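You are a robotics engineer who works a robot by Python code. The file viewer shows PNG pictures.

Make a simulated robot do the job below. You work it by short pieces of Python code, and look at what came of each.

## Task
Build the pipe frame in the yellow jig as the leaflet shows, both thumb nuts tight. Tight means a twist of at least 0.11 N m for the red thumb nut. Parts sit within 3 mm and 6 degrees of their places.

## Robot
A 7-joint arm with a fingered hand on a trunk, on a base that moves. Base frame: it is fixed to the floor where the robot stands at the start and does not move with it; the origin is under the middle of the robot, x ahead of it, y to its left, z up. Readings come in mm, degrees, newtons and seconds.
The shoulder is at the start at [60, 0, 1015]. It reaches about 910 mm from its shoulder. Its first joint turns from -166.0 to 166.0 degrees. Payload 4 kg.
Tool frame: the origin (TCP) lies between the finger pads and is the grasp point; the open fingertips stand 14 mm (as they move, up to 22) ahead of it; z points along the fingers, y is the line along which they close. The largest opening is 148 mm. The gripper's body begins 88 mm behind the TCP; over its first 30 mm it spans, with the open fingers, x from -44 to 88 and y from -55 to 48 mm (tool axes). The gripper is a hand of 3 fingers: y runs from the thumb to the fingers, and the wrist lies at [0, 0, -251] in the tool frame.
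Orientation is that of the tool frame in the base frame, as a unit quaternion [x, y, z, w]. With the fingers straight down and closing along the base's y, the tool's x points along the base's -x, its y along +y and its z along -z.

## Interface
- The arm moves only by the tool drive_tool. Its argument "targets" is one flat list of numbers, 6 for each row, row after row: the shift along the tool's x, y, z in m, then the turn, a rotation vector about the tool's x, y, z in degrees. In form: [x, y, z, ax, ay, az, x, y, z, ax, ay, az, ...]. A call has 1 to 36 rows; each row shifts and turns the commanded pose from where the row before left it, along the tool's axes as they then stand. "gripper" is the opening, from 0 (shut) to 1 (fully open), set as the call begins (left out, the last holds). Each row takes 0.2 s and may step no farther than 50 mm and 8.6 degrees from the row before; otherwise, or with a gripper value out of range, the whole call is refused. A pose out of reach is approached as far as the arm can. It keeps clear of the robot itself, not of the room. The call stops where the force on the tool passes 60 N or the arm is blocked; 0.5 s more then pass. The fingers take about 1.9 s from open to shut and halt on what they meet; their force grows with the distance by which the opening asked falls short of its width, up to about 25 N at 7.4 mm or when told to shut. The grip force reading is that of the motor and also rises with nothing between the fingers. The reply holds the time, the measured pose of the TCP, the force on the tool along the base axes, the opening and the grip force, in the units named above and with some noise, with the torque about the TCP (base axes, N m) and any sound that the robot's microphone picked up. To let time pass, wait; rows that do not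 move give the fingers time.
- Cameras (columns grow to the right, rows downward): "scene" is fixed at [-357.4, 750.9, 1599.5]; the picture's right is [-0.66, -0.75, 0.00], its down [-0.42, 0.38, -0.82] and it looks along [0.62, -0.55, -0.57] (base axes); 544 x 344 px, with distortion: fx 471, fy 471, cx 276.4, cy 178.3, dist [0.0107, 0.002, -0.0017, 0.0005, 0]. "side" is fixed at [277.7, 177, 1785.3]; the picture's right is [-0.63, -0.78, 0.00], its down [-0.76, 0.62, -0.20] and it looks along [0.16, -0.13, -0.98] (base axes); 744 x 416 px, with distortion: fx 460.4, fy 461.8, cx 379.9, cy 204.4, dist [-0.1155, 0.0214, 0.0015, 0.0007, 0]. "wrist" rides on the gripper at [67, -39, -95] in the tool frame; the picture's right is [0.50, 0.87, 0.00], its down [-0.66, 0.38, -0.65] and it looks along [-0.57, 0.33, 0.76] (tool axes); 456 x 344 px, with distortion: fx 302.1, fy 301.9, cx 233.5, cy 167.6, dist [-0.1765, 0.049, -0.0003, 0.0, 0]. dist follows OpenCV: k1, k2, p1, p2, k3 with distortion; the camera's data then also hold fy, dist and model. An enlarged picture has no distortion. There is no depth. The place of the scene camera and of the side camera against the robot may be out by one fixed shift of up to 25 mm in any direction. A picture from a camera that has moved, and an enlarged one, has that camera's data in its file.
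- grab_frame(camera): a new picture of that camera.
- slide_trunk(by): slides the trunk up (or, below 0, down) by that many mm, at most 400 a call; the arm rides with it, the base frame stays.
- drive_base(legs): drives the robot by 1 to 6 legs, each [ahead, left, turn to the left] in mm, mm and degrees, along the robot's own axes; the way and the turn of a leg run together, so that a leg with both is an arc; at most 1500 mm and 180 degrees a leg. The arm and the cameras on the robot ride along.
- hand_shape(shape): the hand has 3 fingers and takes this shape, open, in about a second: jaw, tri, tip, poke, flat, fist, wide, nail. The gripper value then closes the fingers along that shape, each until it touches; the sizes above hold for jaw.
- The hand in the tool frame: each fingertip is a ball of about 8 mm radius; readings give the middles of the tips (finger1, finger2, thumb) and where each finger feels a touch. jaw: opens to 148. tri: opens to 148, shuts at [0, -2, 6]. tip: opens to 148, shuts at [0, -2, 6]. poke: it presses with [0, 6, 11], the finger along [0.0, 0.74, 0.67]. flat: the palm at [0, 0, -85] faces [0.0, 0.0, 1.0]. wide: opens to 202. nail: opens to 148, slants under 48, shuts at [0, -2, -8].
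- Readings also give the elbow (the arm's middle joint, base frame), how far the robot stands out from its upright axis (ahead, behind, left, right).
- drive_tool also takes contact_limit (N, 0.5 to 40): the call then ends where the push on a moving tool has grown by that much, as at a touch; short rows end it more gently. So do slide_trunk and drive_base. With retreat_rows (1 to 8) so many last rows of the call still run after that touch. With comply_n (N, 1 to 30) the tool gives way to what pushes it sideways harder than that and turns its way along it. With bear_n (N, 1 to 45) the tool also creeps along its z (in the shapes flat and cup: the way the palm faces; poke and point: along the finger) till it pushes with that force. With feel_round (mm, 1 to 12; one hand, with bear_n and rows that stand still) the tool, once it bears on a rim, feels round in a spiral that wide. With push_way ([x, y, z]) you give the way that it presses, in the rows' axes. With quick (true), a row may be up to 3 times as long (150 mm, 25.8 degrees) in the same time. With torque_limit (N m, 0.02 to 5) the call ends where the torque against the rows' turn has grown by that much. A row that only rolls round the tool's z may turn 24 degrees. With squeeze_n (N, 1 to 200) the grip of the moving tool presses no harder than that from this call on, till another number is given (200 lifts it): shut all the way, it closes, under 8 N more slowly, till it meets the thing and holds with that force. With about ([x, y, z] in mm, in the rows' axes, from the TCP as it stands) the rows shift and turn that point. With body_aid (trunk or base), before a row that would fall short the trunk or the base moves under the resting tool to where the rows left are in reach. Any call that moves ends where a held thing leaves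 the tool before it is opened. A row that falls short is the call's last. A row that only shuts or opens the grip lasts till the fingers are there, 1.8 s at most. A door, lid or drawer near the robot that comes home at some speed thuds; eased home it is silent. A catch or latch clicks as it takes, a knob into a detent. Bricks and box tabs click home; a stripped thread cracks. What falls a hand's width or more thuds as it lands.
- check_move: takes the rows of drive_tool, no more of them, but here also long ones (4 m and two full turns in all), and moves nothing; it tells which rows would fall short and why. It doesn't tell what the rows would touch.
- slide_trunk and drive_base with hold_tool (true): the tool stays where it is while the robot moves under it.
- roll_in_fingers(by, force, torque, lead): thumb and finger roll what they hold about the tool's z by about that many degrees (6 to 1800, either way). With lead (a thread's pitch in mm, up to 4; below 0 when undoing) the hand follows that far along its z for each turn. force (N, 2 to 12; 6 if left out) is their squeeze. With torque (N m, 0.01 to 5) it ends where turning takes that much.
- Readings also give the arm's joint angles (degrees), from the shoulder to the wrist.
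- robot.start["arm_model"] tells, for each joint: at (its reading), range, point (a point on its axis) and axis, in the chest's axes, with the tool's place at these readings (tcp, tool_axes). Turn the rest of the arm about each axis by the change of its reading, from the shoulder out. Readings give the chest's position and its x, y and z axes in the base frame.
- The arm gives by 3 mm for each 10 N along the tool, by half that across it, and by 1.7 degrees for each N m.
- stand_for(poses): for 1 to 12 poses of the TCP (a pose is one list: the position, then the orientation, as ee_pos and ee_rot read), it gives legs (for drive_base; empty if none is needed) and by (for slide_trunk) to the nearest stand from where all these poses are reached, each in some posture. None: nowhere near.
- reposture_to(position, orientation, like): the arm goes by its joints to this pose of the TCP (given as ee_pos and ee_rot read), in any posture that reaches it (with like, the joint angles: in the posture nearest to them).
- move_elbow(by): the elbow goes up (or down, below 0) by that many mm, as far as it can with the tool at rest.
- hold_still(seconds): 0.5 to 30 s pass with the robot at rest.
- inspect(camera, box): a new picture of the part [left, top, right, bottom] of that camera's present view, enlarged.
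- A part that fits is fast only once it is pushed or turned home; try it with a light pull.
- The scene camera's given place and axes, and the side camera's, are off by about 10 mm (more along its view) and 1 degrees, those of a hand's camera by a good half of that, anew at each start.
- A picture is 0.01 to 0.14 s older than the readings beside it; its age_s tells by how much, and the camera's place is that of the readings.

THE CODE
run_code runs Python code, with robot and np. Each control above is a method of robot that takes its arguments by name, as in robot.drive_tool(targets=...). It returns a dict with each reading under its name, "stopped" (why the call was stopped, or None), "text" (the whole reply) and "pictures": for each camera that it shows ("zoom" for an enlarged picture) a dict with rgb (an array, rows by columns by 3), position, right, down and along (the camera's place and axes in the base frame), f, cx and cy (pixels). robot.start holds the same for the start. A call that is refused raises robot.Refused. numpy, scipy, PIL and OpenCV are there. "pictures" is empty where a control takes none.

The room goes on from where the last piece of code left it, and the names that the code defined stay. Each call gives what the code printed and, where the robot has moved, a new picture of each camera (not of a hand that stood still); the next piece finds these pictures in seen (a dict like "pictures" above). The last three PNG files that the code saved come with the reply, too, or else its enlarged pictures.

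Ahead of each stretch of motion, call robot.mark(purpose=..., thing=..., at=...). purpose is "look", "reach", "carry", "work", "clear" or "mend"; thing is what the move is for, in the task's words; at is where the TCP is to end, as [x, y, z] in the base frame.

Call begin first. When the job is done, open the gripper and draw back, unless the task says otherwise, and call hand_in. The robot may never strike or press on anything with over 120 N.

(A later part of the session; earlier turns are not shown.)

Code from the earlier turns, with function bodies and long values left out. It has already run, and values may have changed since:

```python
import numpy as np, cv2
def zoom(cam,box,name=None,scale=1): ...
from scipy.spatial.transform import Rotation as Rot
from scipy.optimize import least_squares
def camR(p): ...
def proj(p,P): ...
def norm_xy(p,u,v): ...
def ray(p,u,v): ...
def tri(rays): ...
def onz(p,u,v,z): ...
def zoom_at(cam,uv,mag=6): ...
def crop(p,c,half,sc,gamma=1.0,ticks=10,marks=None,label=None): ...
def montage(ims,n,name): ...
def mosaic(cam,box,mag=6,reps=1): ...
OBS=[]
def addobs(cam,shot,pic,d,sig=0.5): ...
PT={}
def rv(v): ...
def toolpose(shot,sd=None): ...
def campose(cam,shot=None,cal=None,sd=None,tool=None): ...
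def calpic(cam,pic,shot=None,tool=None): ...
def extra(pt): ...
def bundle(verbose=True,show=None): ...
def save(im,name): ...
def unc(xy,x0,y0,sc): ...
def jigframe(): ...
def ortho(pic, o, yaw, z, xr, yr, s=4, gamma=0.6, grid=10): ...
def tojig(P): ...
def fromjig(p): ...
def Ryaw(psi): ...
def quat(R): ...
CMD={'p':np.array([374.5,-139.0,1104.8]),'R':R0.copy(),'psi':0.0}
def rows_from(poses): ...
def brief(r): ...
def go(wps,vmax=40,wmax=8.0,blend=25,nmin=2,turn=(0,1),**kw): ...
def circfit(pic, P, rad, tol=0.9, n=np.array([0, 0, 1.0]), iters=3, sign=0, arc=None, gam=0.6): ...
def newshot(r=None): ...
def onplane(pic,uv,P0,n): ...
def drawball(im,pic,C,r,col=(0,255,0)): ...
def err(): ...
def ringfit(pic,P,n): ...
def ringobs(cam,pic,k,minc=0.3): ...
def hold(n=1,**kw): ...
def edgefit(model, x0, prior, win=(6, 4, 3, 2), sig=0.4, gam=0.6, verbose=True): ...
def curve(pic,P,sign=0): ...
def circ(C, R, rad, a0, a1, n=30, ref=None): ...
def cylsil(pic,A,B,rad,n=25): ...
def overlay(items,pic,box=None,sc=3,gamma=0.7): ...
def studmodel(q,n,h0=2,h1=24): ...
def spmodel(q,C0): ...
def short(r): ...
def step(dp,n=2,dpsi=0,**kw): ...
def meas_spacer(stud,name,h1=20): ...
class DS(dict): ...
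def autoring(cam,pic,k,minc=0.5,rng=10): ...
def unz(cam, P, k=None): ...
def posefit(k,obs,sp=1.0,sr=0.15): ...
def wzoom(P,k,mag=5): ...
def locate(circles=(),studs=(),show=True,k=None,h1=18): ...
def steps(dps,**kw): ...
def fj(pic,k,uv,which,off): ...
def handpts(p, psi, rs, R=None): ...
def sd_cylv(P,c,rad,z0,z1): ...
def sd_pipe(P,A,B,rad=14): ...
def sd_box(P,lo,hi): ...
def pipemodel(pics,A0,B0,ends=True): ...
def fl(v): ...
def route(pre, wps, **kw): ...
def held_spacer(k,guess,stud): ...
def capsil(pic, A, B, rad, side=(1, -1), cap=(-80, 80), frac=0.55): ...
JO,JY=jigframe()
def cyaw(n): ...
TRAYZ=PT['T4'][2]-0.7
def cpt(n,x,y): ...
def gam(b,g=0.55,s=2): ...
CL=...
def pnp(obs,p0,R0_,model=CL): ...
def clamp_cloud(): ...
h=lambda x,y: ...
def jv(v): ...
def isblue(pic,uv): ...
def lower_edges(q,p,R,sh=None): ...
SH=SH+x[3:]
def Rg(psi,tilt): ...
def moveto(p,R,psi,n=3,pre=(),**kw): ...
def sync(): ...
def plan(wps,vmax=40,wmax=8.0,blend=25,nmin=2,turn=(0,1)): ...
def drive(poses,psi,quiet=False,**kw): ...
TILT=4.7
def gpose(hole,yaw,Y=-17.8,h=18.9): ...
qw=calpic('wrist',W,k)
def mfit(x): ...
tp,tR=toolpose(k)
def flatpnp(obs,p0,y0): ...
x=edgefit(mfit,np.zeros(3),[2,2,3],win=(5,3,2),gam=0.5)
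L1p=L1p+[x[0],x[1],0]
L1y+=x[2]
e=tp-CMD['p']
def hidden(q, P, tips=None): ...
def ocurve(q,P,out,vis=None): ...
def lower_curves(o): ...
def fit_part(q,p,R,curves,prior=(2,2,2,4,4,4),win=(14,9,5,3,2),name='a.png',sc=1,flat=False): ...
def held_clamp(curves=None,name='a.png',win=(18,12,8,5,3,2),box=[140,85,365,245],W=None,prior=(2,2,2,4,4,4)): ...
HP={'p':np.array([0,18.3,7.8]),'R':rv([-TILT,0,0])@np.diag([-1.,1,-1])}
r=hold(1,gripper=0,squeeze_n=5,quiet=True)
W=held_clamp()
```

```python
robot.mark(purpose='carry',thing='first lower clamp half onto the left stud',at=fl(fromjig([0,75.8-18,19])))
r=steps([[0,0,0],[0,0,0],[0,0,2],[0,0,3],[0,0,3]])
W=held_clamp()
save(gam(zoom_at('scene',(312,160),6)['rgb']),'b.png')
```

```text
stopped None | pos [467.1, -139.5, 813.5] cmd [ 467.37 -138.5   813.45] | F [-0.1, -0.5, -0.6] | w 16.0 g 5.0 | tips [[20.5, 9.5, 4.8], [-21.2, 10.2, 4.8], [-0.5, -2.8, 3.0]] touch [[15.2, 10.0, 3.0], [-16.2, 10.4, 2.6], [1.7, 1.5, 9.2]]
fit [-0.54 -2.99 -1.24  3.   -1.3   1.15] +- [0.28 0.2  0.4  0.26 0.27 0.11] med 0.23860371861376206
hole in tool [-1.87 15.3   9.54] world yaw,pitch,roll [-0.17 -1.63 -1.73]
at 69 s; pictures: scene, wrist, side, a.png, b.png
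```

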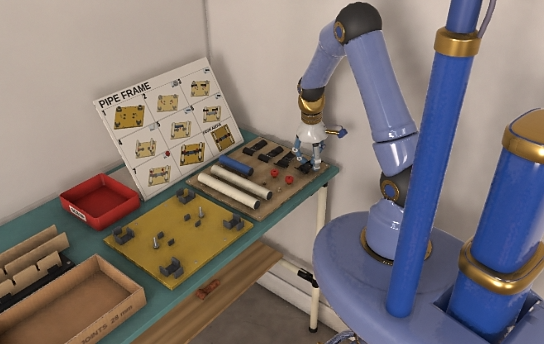

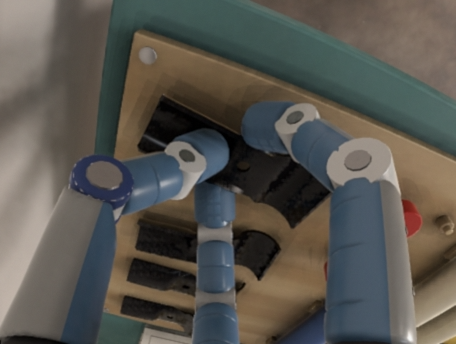

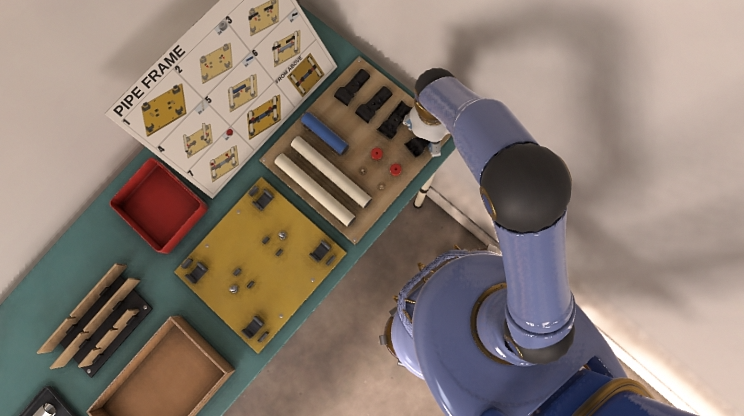

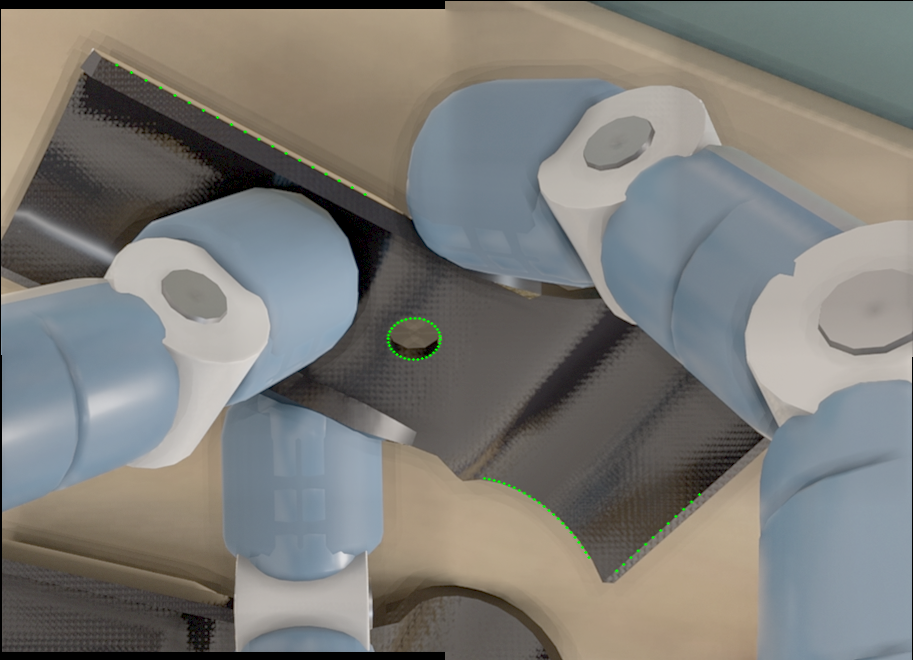

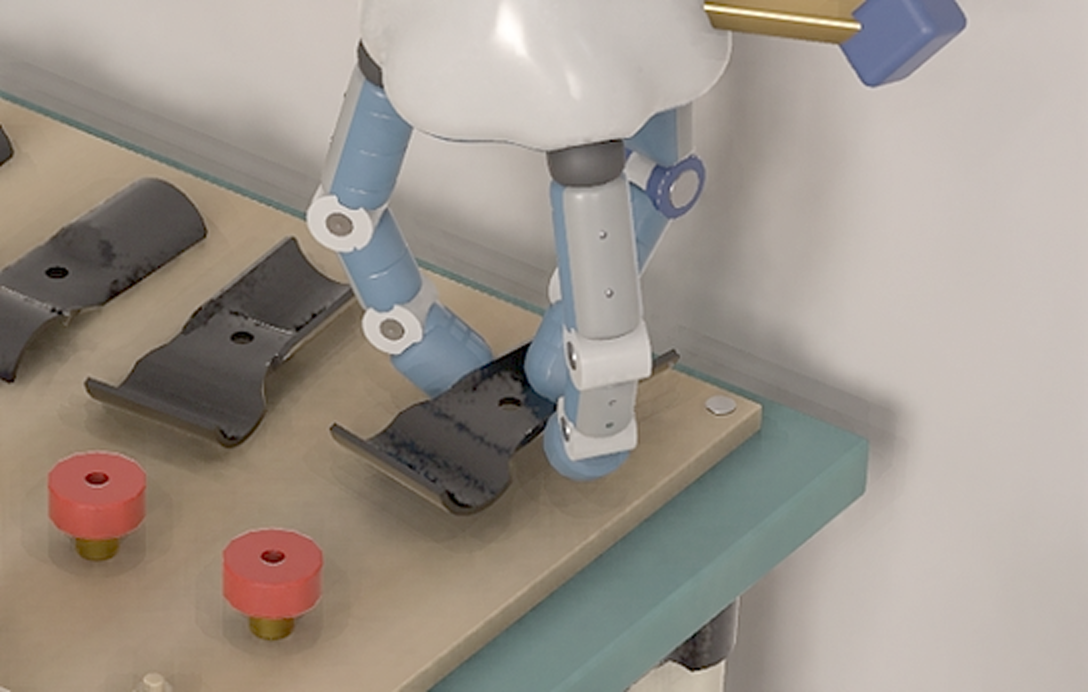

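```python
k=locate([('T2',3.95),('T1',3.95),('U2',2.95)],show=False); tool=toolpose(k)
Hs=zoom_at('scene',(312,160),6); qs=calpic('scene',Hs); qw=calpic('wrist',W,k)
montage([crop(Hs,np.array(c),16,10,0.5,ticks=5) for c in ((254,200),(168,215),(337,178),(228,250))]+[crop(W,np.array(c),40,4,0.5,ticks=10) for c in ((414,338),(95,55),(608,575),(410,435))],4,'a.png')
print(proj(qs,[tool[0]+tool[1]@(HP['p']+HP['R']@np.array(CL[n])) for n in ('h','df','sn','dn')]))
print(proj(qw,[tool[0]+tool[1]@(HP['p']+HP['R']@np.array(CL[n])) for n in ('h','sn','df')]))
```

```text
pose [ 467.19 -138.55  812.26] d [ 0.09  0.95 -1.24 -0.07 -0.   -0.01] +- [0.74 0.79 0.62] max res 1.2 vis-cmd [-0.19 -0.05 -1.19]
pose [ 467.17 -137.98  812.5 ] d [ 0.07  1.52 -1.   -0.   -0.09  0.03] +- [0.31 0.16 0.49] max res 1.5 vis-cmd [-0.2   0.51 -0.95]
[[250.82 205.29]
 [160.5  218.02]
 [337.72 179.47]
 [214.96 253.1 ]]
[[413.76 338.72]
 [ 98.58  55.36]
 [609.7  576.43]]
at 69 s; pictures: a.png
```

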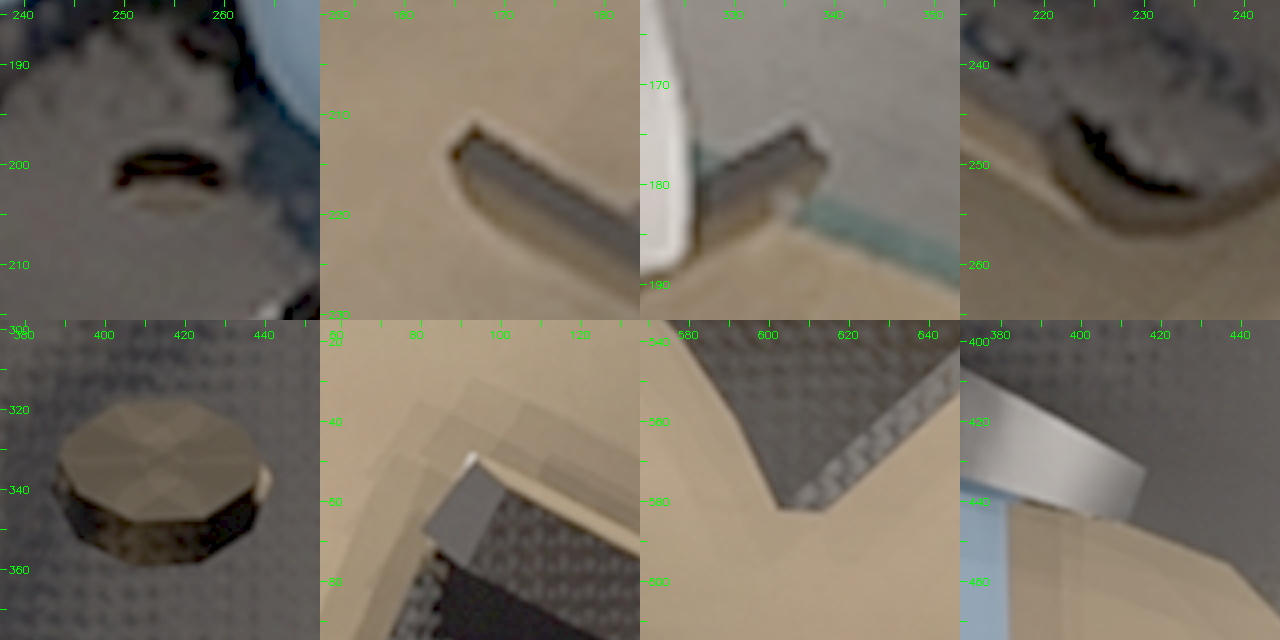

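```python
ob={'h':((254.3,201.3),(414,338)),'df':((164.4,213.9),(614,582)),'sn':((339.3,177.6),(93,48))}
Q={}
for n,(a,b) in ob.items(): Q[n],e_=tri([ray(qs,*a),ray(qw,*b)]); print(n,Q[n],e_)
for a,b in (('h','df'),('h','sn'),('df','sn')): print(a,b,np.linalg.norm(Q[a]-Q[b]),np.linalg.norm(np.array(CL[a])-CL[b]))
obs=[(qs,n,v[0],0.5) for n,v in ob.items()]+[(qw,n,v[1],1.0) for n,v in ob.items()]+[(qw,'wf',(461,479),3)]
pc,Rc=pnp(obs,tool[0]+tool[1]@HP['p'],tool[1]@HP['R']); print(pc,pc[2]-TRAYZ,Rot.from_matrix(Rc).as_euler('ZXY',degrees=True),'in tool',tool[1].T@(pc-tool[0]))
L=lower_curves(Rc.T@(qw['position']-pc)); its=[curve(q_,pc+l@Rc.T) for l,_ in L for q_ in (qw,qs)]
save(overlay(its,qw,sc=2,gamma=.5),'a.png'); save(overlay(its,qs,(130,130,370,280),6,gamma=.5),'b.png')
```

```text
h [ 467.36 -124.48  804.33] [0.2336855152258848, 0.23368551522578784]
df [487.08 -79.98 806.41] [0.09643129645205999, 0.09643129645197553]
sn [ 452.3  -171.06  806.18] [0.2724450010829965, 0.27244500108275865]
h df 48.72126070905867 48.836205831329686
h sn 48.99285946521506 49.64643391020145
df sn 97.50171292875424 98.23904213702411
res [-0.7  2.6 -1.3  1.4  3.2 -0.4  0.1  0.7  0.3  0.6 -0.6 -0.7 -0.5 -0.4]
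[ 467.58 -124.28  803.73] 17.58548789443637 [-0.04 -1.47 -2.9 ] in tool [-0.46 14.39  7.59]
at 69 s; pictures: a.png, b.png
```

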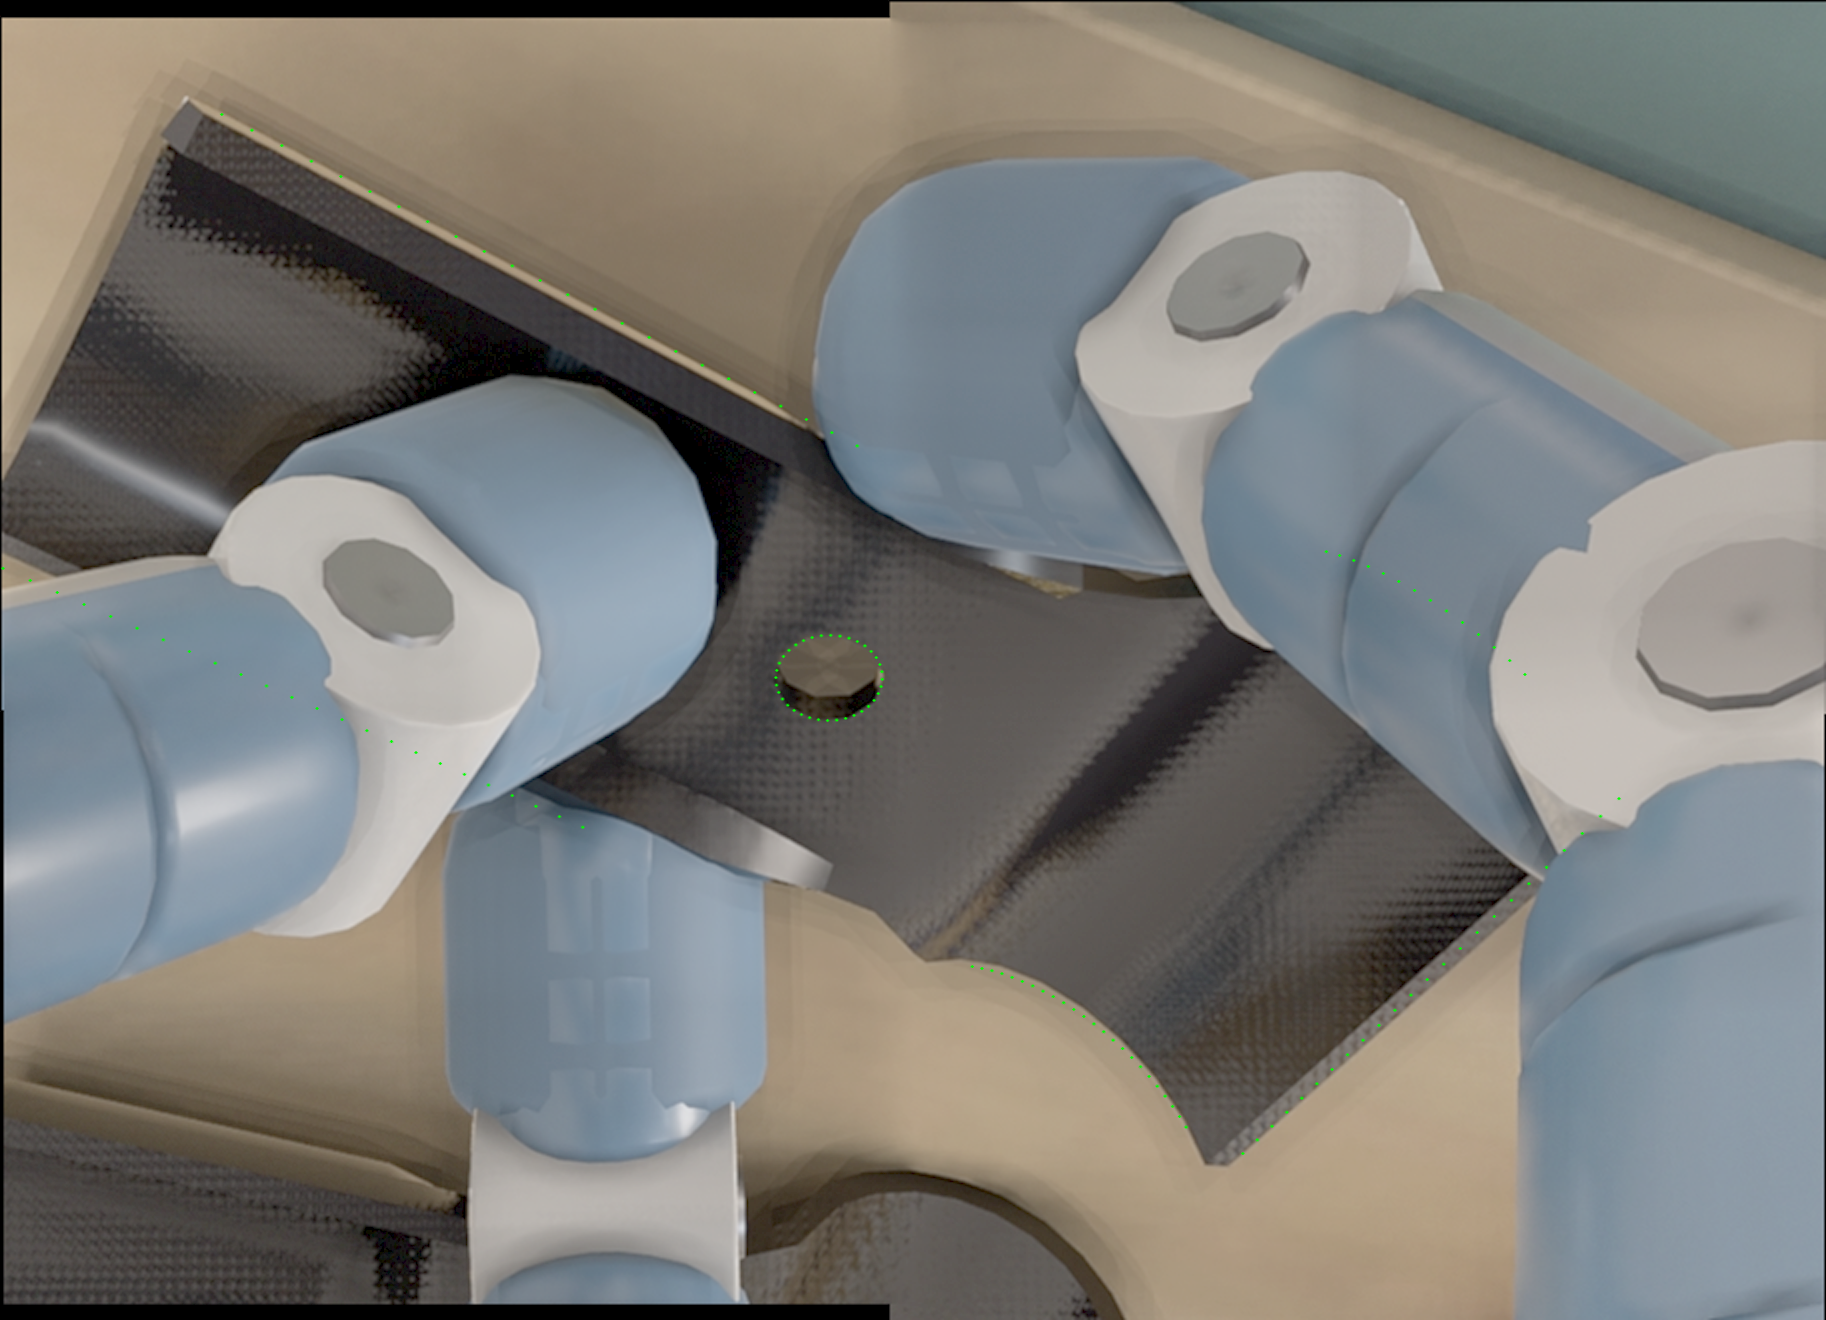

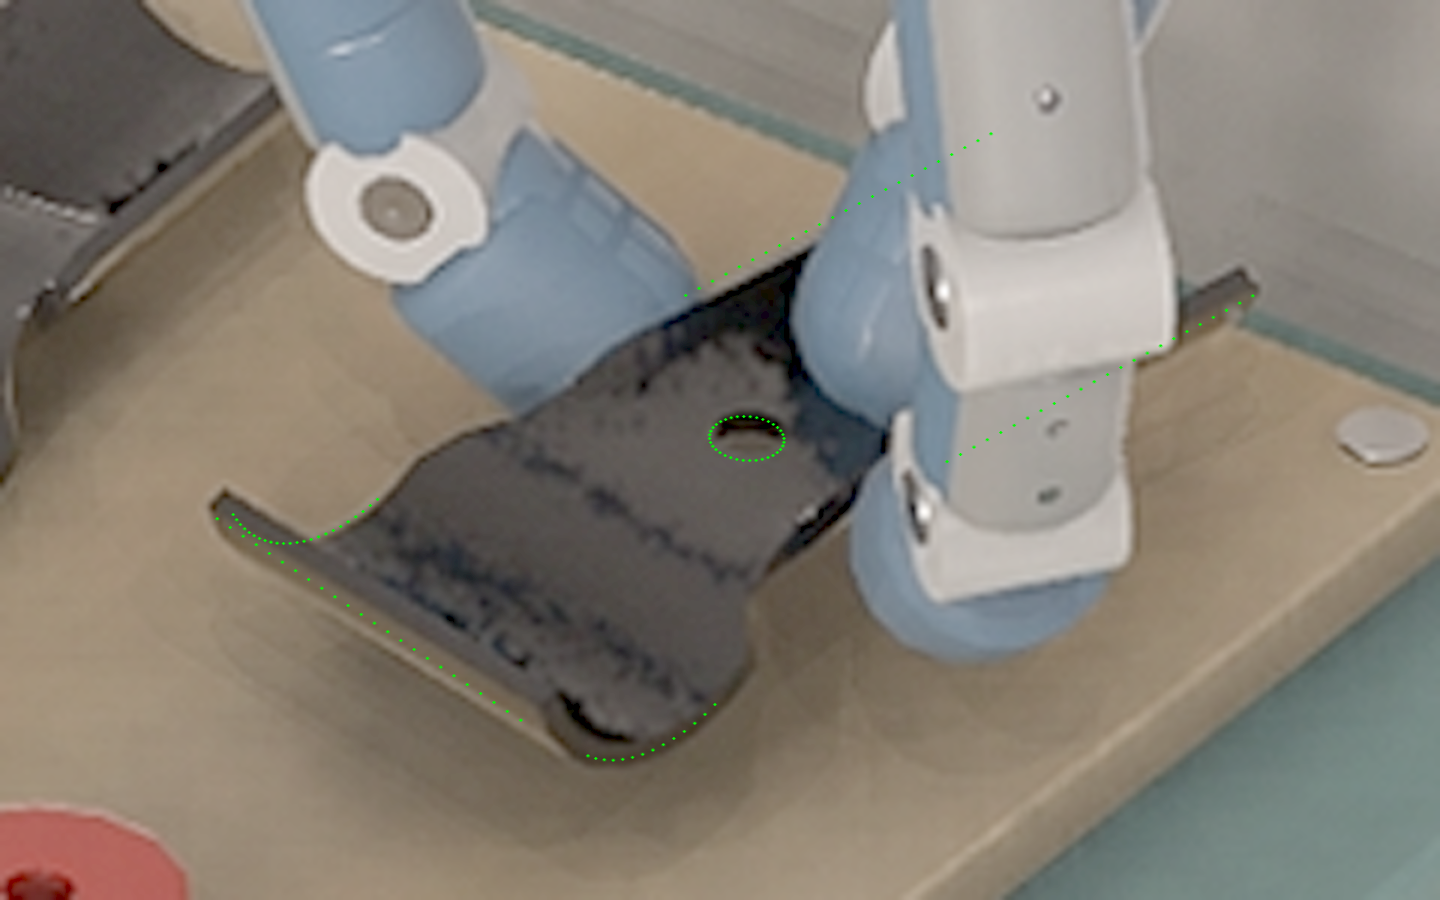

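```python
CL.update(sf=(15.2,-46.4,2.3),sn=(-15.2,-46.4,2.3))
obs=[(qs,n,v[0],0.5) for n,v in ob.items()]+[(qw,n,v[1],1.0) for n,v in ob.items()]+[(qw,'wf',(461,479),3),(qs,'dn',(220.3,247.8),1.)]
pc,Rc=pnp(obs,pc,Rc); print(pc,Rot.from_matrix(Rc).as_euler('ZXY',degrees=True))
HP['p']=tool[1].T@(Q['h']-tool[0]); HP['R']=tool[1].T@Rc; print(HP['p'])
dy=Rot.from_matrix(Rc).as_euler('ZXY',degrees=True)[0]-CMD['psi']
psi=JY-dy; R1=Rg(psi,TILT)
T=PT['sLt']+[0,0,2.3+5.5]-R1@HP['p']+[0.4,-0.6,0.3]
p0=CMD['p'].copy()
r=route([[0,0,6]],[np.r_[p0[:2],872],np.r_[T[:2],872],(T,psi,TILT)],vmax=36,blend=32,turn=(0.1,0.9))
k=locate([('J1',3.95),('J2',3.95),('J3',3.95),('J4',3.95)],['sLb'],h1=10)
tool=toolpose(k); Ph=tool[0]+tool[1]@HP['p']
W=mosaic('wrist',[140,85,365,245],mag=4); Hs=zoom_at('scene',unz('scene',Ph),6)
save(gam(W['rgb'],s=1),'a.png'); save(gam(Hs['rgb']),'b.png'); print(PT['sLt']-Ph)
```

```text
res [ 1.3  1.6  0.6 -0.   1.4  0.1 -0.8 -0.7  0.2  1.   0.4  2.4 -0.2 -1.4 -0.7  0. ]
[ 467.23 -124.61  804.06] [ 0.08 -0.43 -0.91]
[-0.23 14.14  7.01]
20 rows
stopped None | pos [469.3, 384.3, 833.4] cmd [471.56 385.3  836.51] | F [0.0, 0.5, -0.3] | w 16.1 g 4.9 | tips [[19.4, 9.8, 5.0], [-21.2, 10.2, 4.8], [-0.5, -2.8, 3.0]] touch [[15.1, 8.7, 3.3], [-15.8, 10.9, 3.8], [1.2, 1.5, 7.8]]
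joints [-45.4, 47.7, -0.6, 72.5, -4.1, 62.3, -53.6]
pose [469.18 383.76 833.57] d [-0.12 -0.54  0.17  0.02 -0.    0.01] +- [0.79 0.49 0.62] max res 0.5 vis-cmd [-2.38 -1.54 -2.94]
code28:32: RuntimeWarning: invalid value encountered in sqrt
  for s in (1,-1): out.append(curve(pic,A+np.outer(np.linspace(0,1,n),B-A)+rad*(c*v+s*np.sqrt(1-c*c)*l)))
pose [469.31 383.75 833.5 ] d [ 0.01 -0.55  0.1   0.02 -0.01  0.1 ] +- [0.12 0.07 0.13] max res 0.7 vis-cmd [-2.25 -1.55 -3.01]
[ 1.83  2.16 -5.06]
at 74 s; pictures: scene, wrist, side, loc.png, a.png, b.png
```

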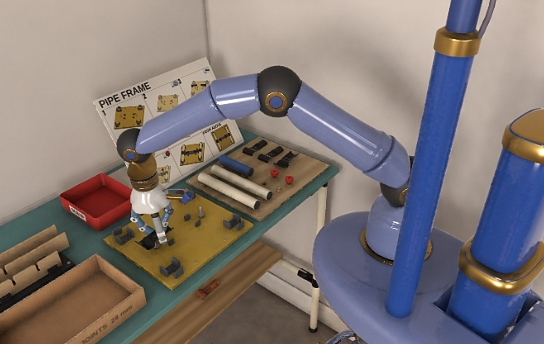

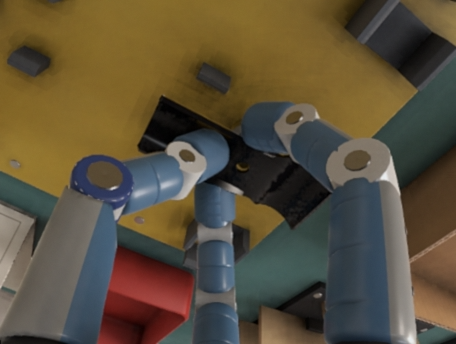

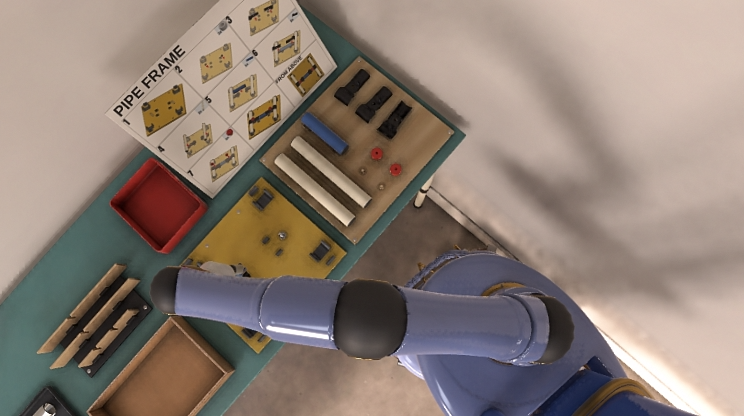

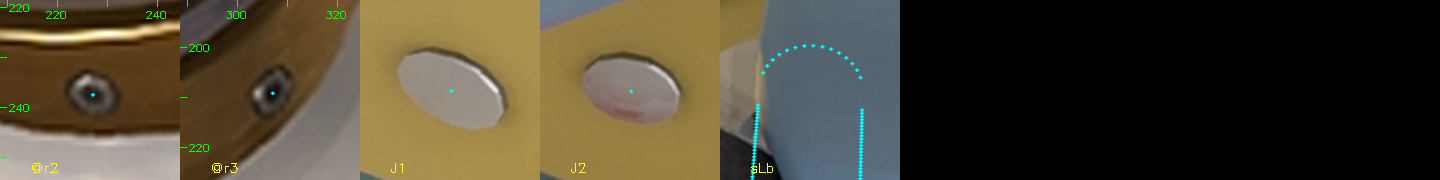

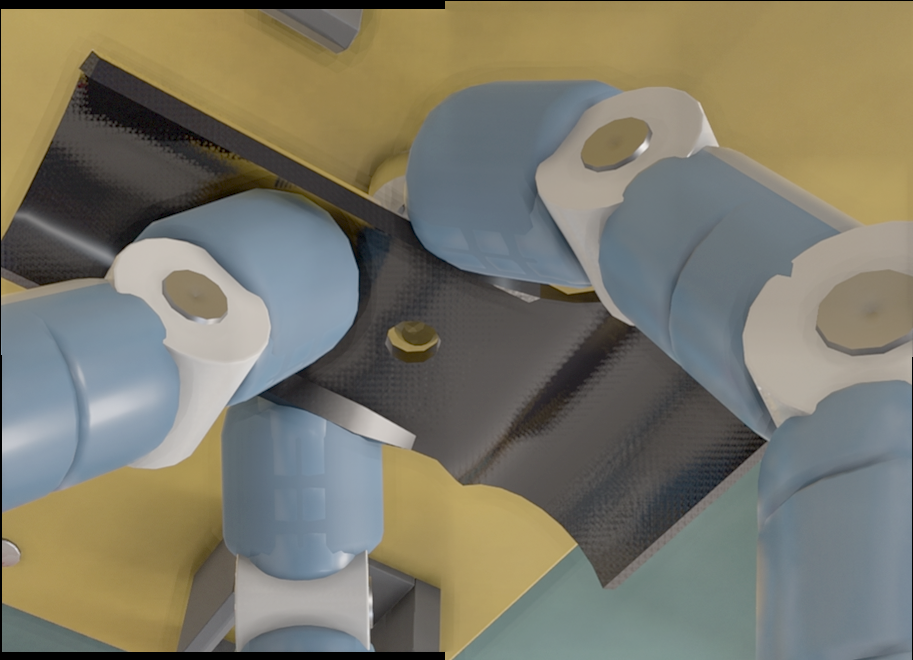

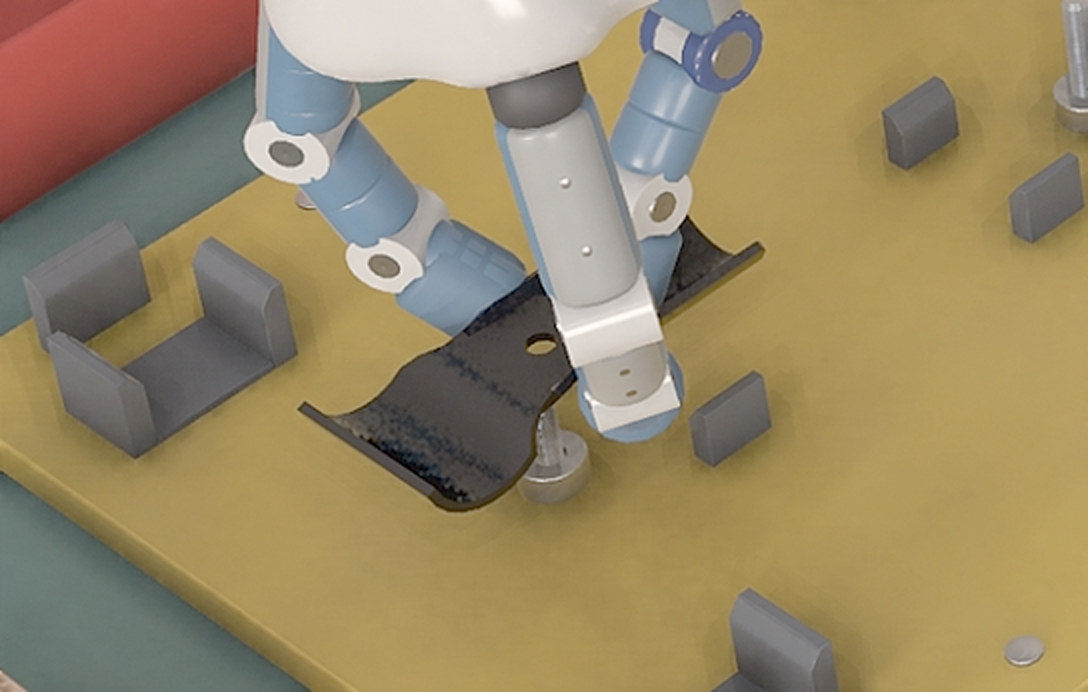

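```python
OBS[:]=[o for o in OBS if not(o[1]==k and o[2]=='sLb')]
posefit(k,[o for o in OBS if o[1]==k and o[2] in PT])
def cpics(k,box=None):
    tool=toolpose(k); Ph=tool[0]+tool[1]@HP['p']
    Z=wzoom(Ph,k,6); Hs=zoom_at('scene',unz('scene',Ph),6); return tool,Ph,calpic('wrist',Z,k),calpic('scene',Hs)
def holefit(k,stud,hr=3.05,use_scene=True):
    tool,Ph,qz,qs=cpics(k); R=tool[1]@HP['R']; a=np.radians(np.linspace(0,350,36)); cir=np.c_[np.cos(a),np.sin(a),a*0]@R.T
    def m(x): return [curve(q_,Ph+x[:3]+x[3]*cir) for q_ in ((qz,qs) if use_scene else (qz,))]
    x=edgefit(m,[0,0,0,hr],[.7,.7,.5 if use_scene else .05,.05],win=(5,3,2),gam=0.5); P=Ph+x[:3]; its=m(x)
    mk=lambda q_:np.vstack([it[1] for it in its if it[0] is q_]+[proj(q_,[PT[stud]])])
    montage([crop(qz,proj(qz,P)[0],70,4,0.5,marks=mk(qz)),crop(qs,proj(qs,P)[0],28,10,0.5,marks=mk(qs),ticks=5)],2,'a.png')
    print('hole',P,'in tool',tool[1].T@(P-tool[0]),'stud tip - hole',PT[stud]-P); return P
P=holefit(k,'sLt')
```

```text
pose [469.15 383.86 833.63] d [-0.15 -0.44  0.23  0.04 -0.02  0.06] +- [0.29 0.15 0.22] max res 0.4 vis-cmd [-2.41 -1.44 -2.88]
fit [ 0.16 -0.02  0.26  3.15] +- [0.04 0.03 0.06 0.01] med 0.24036105953766473
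hole [467.13 397.17 825.72] in tool [-0.39 14.07  6.76] stud tip - hole [ 1.82  2.07 -5.46]
at 74 s; pictures: a.png
```

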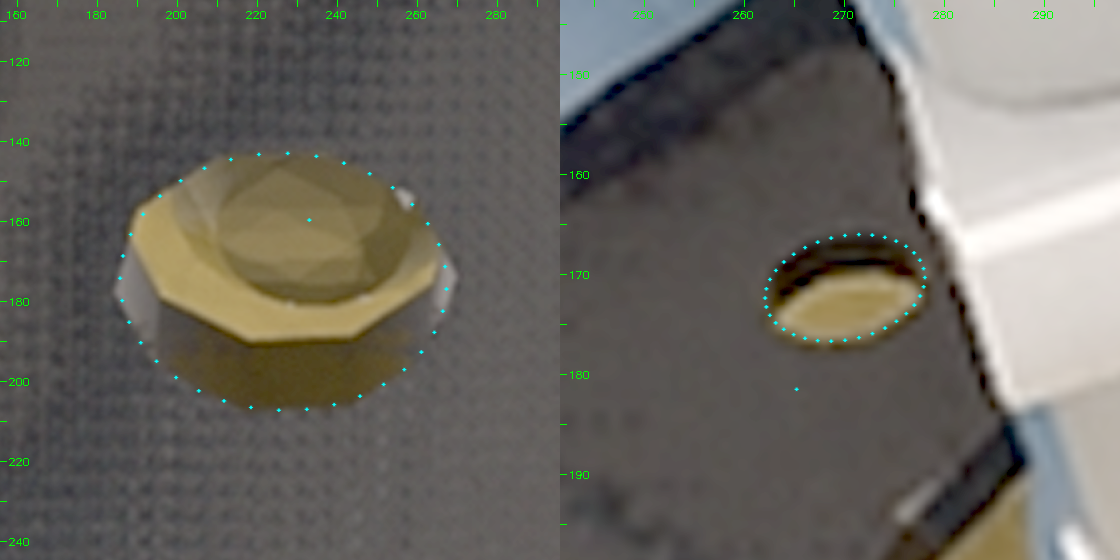

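```python
HP['p']=toolpose(k)[1].T@(P-toolpose(k)[0])
r=steps([[0.6,0.7,-0.4],[0.6,0.65,-0.6],[0.4,0.45,-0.6],[0,0,0]])
k=locate([('J1',3.95),('J2',3.95)],show=False); P=holefit(k,'sLt')
```

```text
stopped None | pos [472.9, 385.4, 834.1] cmd [473.16 387.1  834.91] | F [0.1, -0.2, -1.1] | w 16.1 g 4.9 | tips [[19.4, 9.8, 5.0], [-21.2, 10.2, 4.8], [-0.5, -2.8, 3.0]] touch [[14.5, 8.6, 3.2], [-15.5, 9.9, 4.1], [1.3, 2.1, 7.8]]
pose [471.88 385.11 832.84] d [-1.02 -0.29 -1.26 -0.01 -0.06  0.02] +- [0.93 0.52 0.72] max res 1.3 vis-cmd [-1.28 -1.99 -2.07]
pose [470.88 385.66 833.4 ] d [-2.02  0.26 -0.7   0.06 -0.    0.07] +- [0.29 0.15 0.22] max res 2.0 vis-cmd [-2.28 -1.43 -1.51]
fit [-0.03 -0.    0.02  3.17] +- [0.04 0.03 0.06 0.01] med 0.20139108240785009
hole [468.82 398.98 825.52] in tool [-0.36 14.08  6.73] stud tip - hole [ 0.12  0.26 -5.26]
at 75 s; pictures: scene, wrist, side, a.png
```

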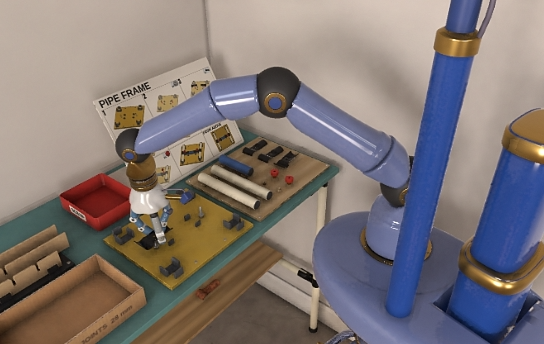

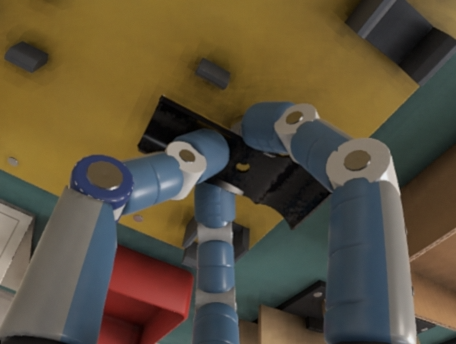

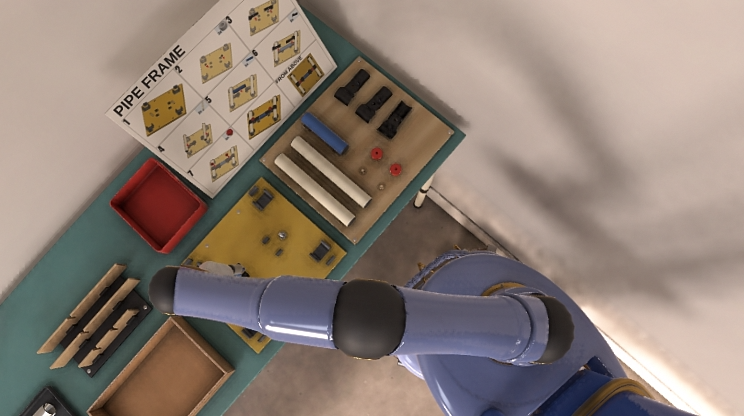

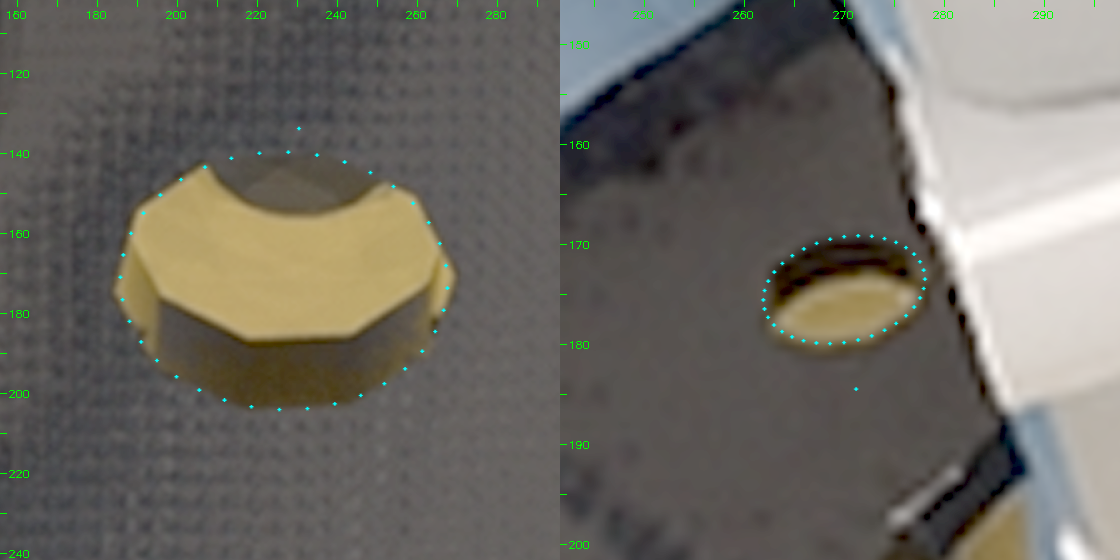

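```python
r=steps([[0.1,0.15,-1.5],[0,0.1,-1.5],[0,0,-1.5],[0,0,-1.5],[0,0,-2]],contact_limit=2)
k=locate([('J1',3.95),('J2',3.95)],show=False); P=holefit(k,'sLt')
save(gam(zoom_at('scene',(152,232),6)['rgb']),'b.png')
```

```text
stopped None | pos [470.5, 386.2, 826.1] cmd [473.26 387.35 826.91] | F [0.6, 0.0, -0.9] | w 16.1 g 4.9 | tips [[19.4, 9.8, 5.0], [-21.2, 10.2, 4.8], [-0.5, -2.8, 3.0]] touch [[14.6, 9.1, 3.2], [-16.1, 9.8, 3.3], [0.8, 2.1, 8.2]]
pose [470.52 386.31 826.1 ] d [ 0.02  0.11  0.    0.   -0.   -0.01] +- [0.78 0.48 0.62] max res 0.2 vis-cmd [-2.73 -1.04 -0.81]
pose [470.97 386.46 825.9 ] d [ 0.47  0.26 -0.2   0.08 -0.05  0.07] +- [0.28 0.15 0.21] max res 0.6 vis-cmd [-2.29 -0.89 -1.01]
fit [-0.57 -0.57  1.06  3.25] +- [0.05 0.04 0.08 0.01] med 0.32563557105320823
hole [468.38 399.21 819.06] in tool [ 0.26 13.53  5.73] stud tip - hole [0.57 0.03 1.2 ]
at 76 s; pictures: scene, wrist, side, a.png, b.png
```

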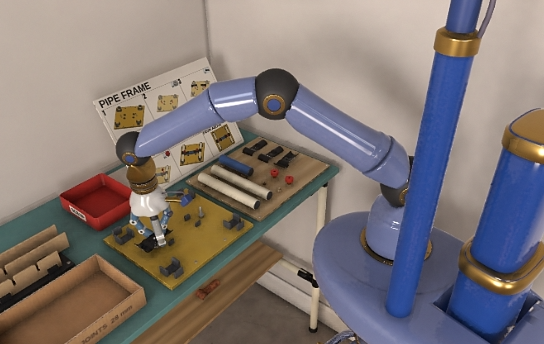

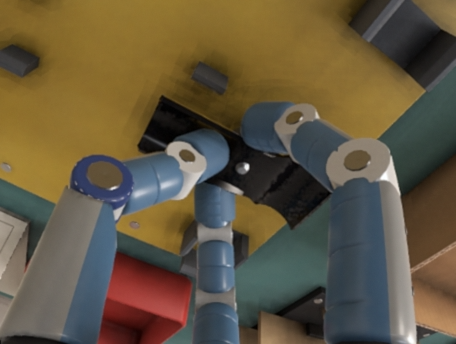

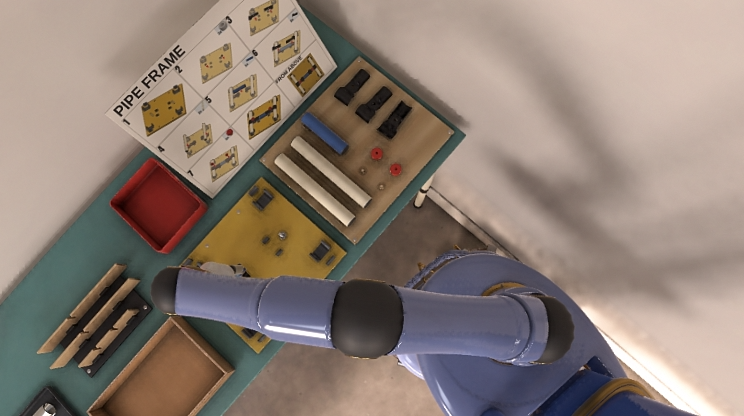

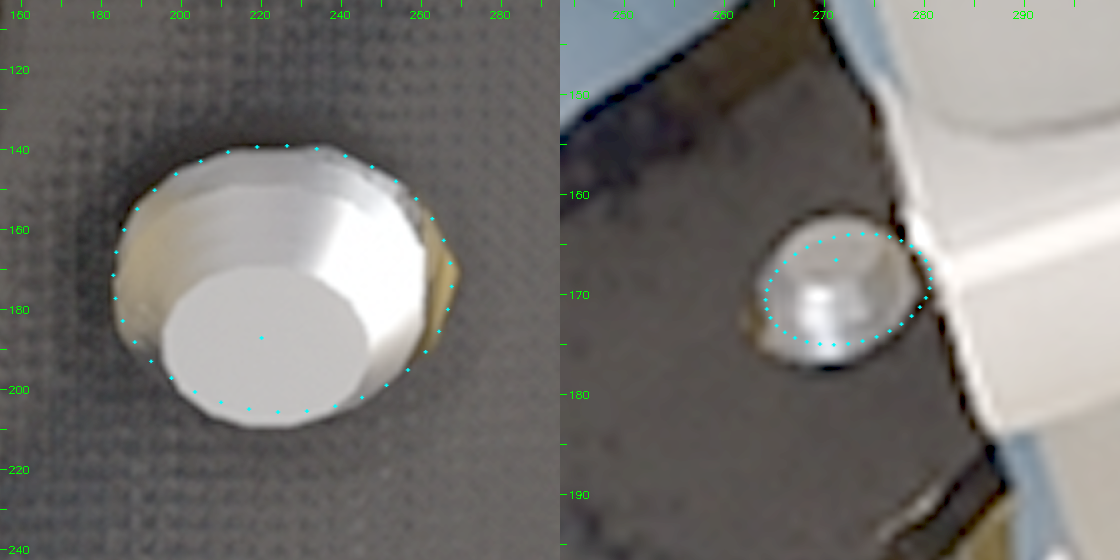

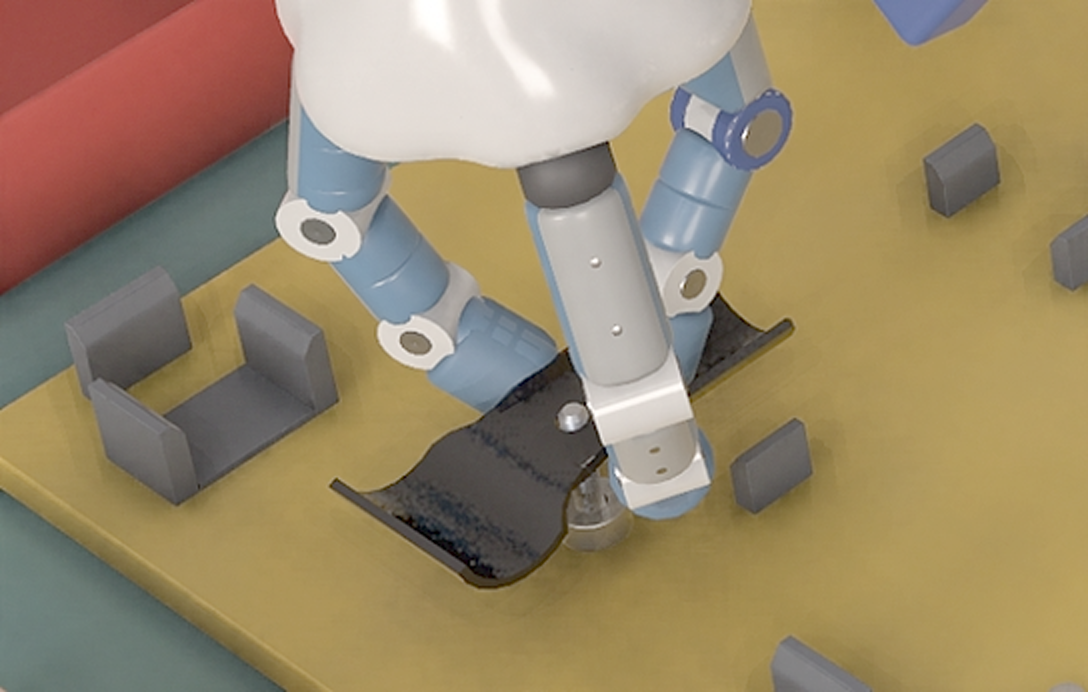

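```python
tool=toolpose(k); qw=calpic('wrist',W,k); Ph=tool[0]+tool[1]@HP['p']
a=onz(qw,92,51,Ph[2]+2.3); b=onz(qw,608,588,Ph[2]+2.0); d_=b-a; m_=np.array(CL['df'])-CL['sn']
print('yaw',np.degrees(np.arctan2(d_[1],d_[0])-np.arctan2(m_[1],m_[0])),JY,'sn in jig',tojig(a),'hole z',Ph[2],'goal',JO[2]+9.35)
r=steps([[0.2,0,-3],[0,0,-4],[0,0,-4],[0,0,-4],[0,0,-3],[0,0,-1.5],[0,0,-0.8]],contact_limit=2.5)
k=locate([('J1',3.95),('J2',3.95)],show=False); tool=toolpose(k); print('hole',tojig(tool[0]+tool[1]@HP['p']))
save(gam(zoom_at('scene',(155,238),6)['rgb']),'b.png'); save(gam(zoom_at('wrist',(235,160),2)['rgb']),'a.png')
```

```text
yaw 9.528481661894208 10.117111942121204 sn in jig [-15.29  29.81  31.93] hole z 817.9939803026938 goal 797.7111062204614
stopped stopped in row 7: the force on the tool changed by as much as was asked; the commanded pose now lies on the row's line, as far along as the tool got | pos [469.6, 387.2, 806.8] cmd [469.6 387.2 806.8] | F [0.1, -0.1, 0.8] | w 15.6 g 4.6 | tips [[20.3, 8.5, 6.2], [-20.6, 10.5, 6.4], [-0.5, -2.8, 3.0]] touch [[14.8, 10.2, 5.6], [-16.1, 9.0, 2.9], [1.2, 1.8, 7.0]]
   > stopped in row 7: the force on the tool changed by as much as was asked; the commanded pose now lies on the row's line, as far along as the tool got
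pose [469.1  386.81 806.45] d [-0.5  -0.39 -0.35  0.03 -0.04 -0.  ] +- [0.81 0.49 0.65] max res 0.5 vis-cmd [-0.5  -0.39 -0.35]
pose [469.57 386.53 806.41] d [-0.03 -0.67 -0.39 -0.03 -0.15 -0.06] +- [0.62 0.21 0.45] max res 1.0 vis-cmd [-0.03 -0.67 -0.39]
hole [-1.12 76.73 10.14]
at 78 s; pictures: scene, wrist, side, b.png, a.png
```

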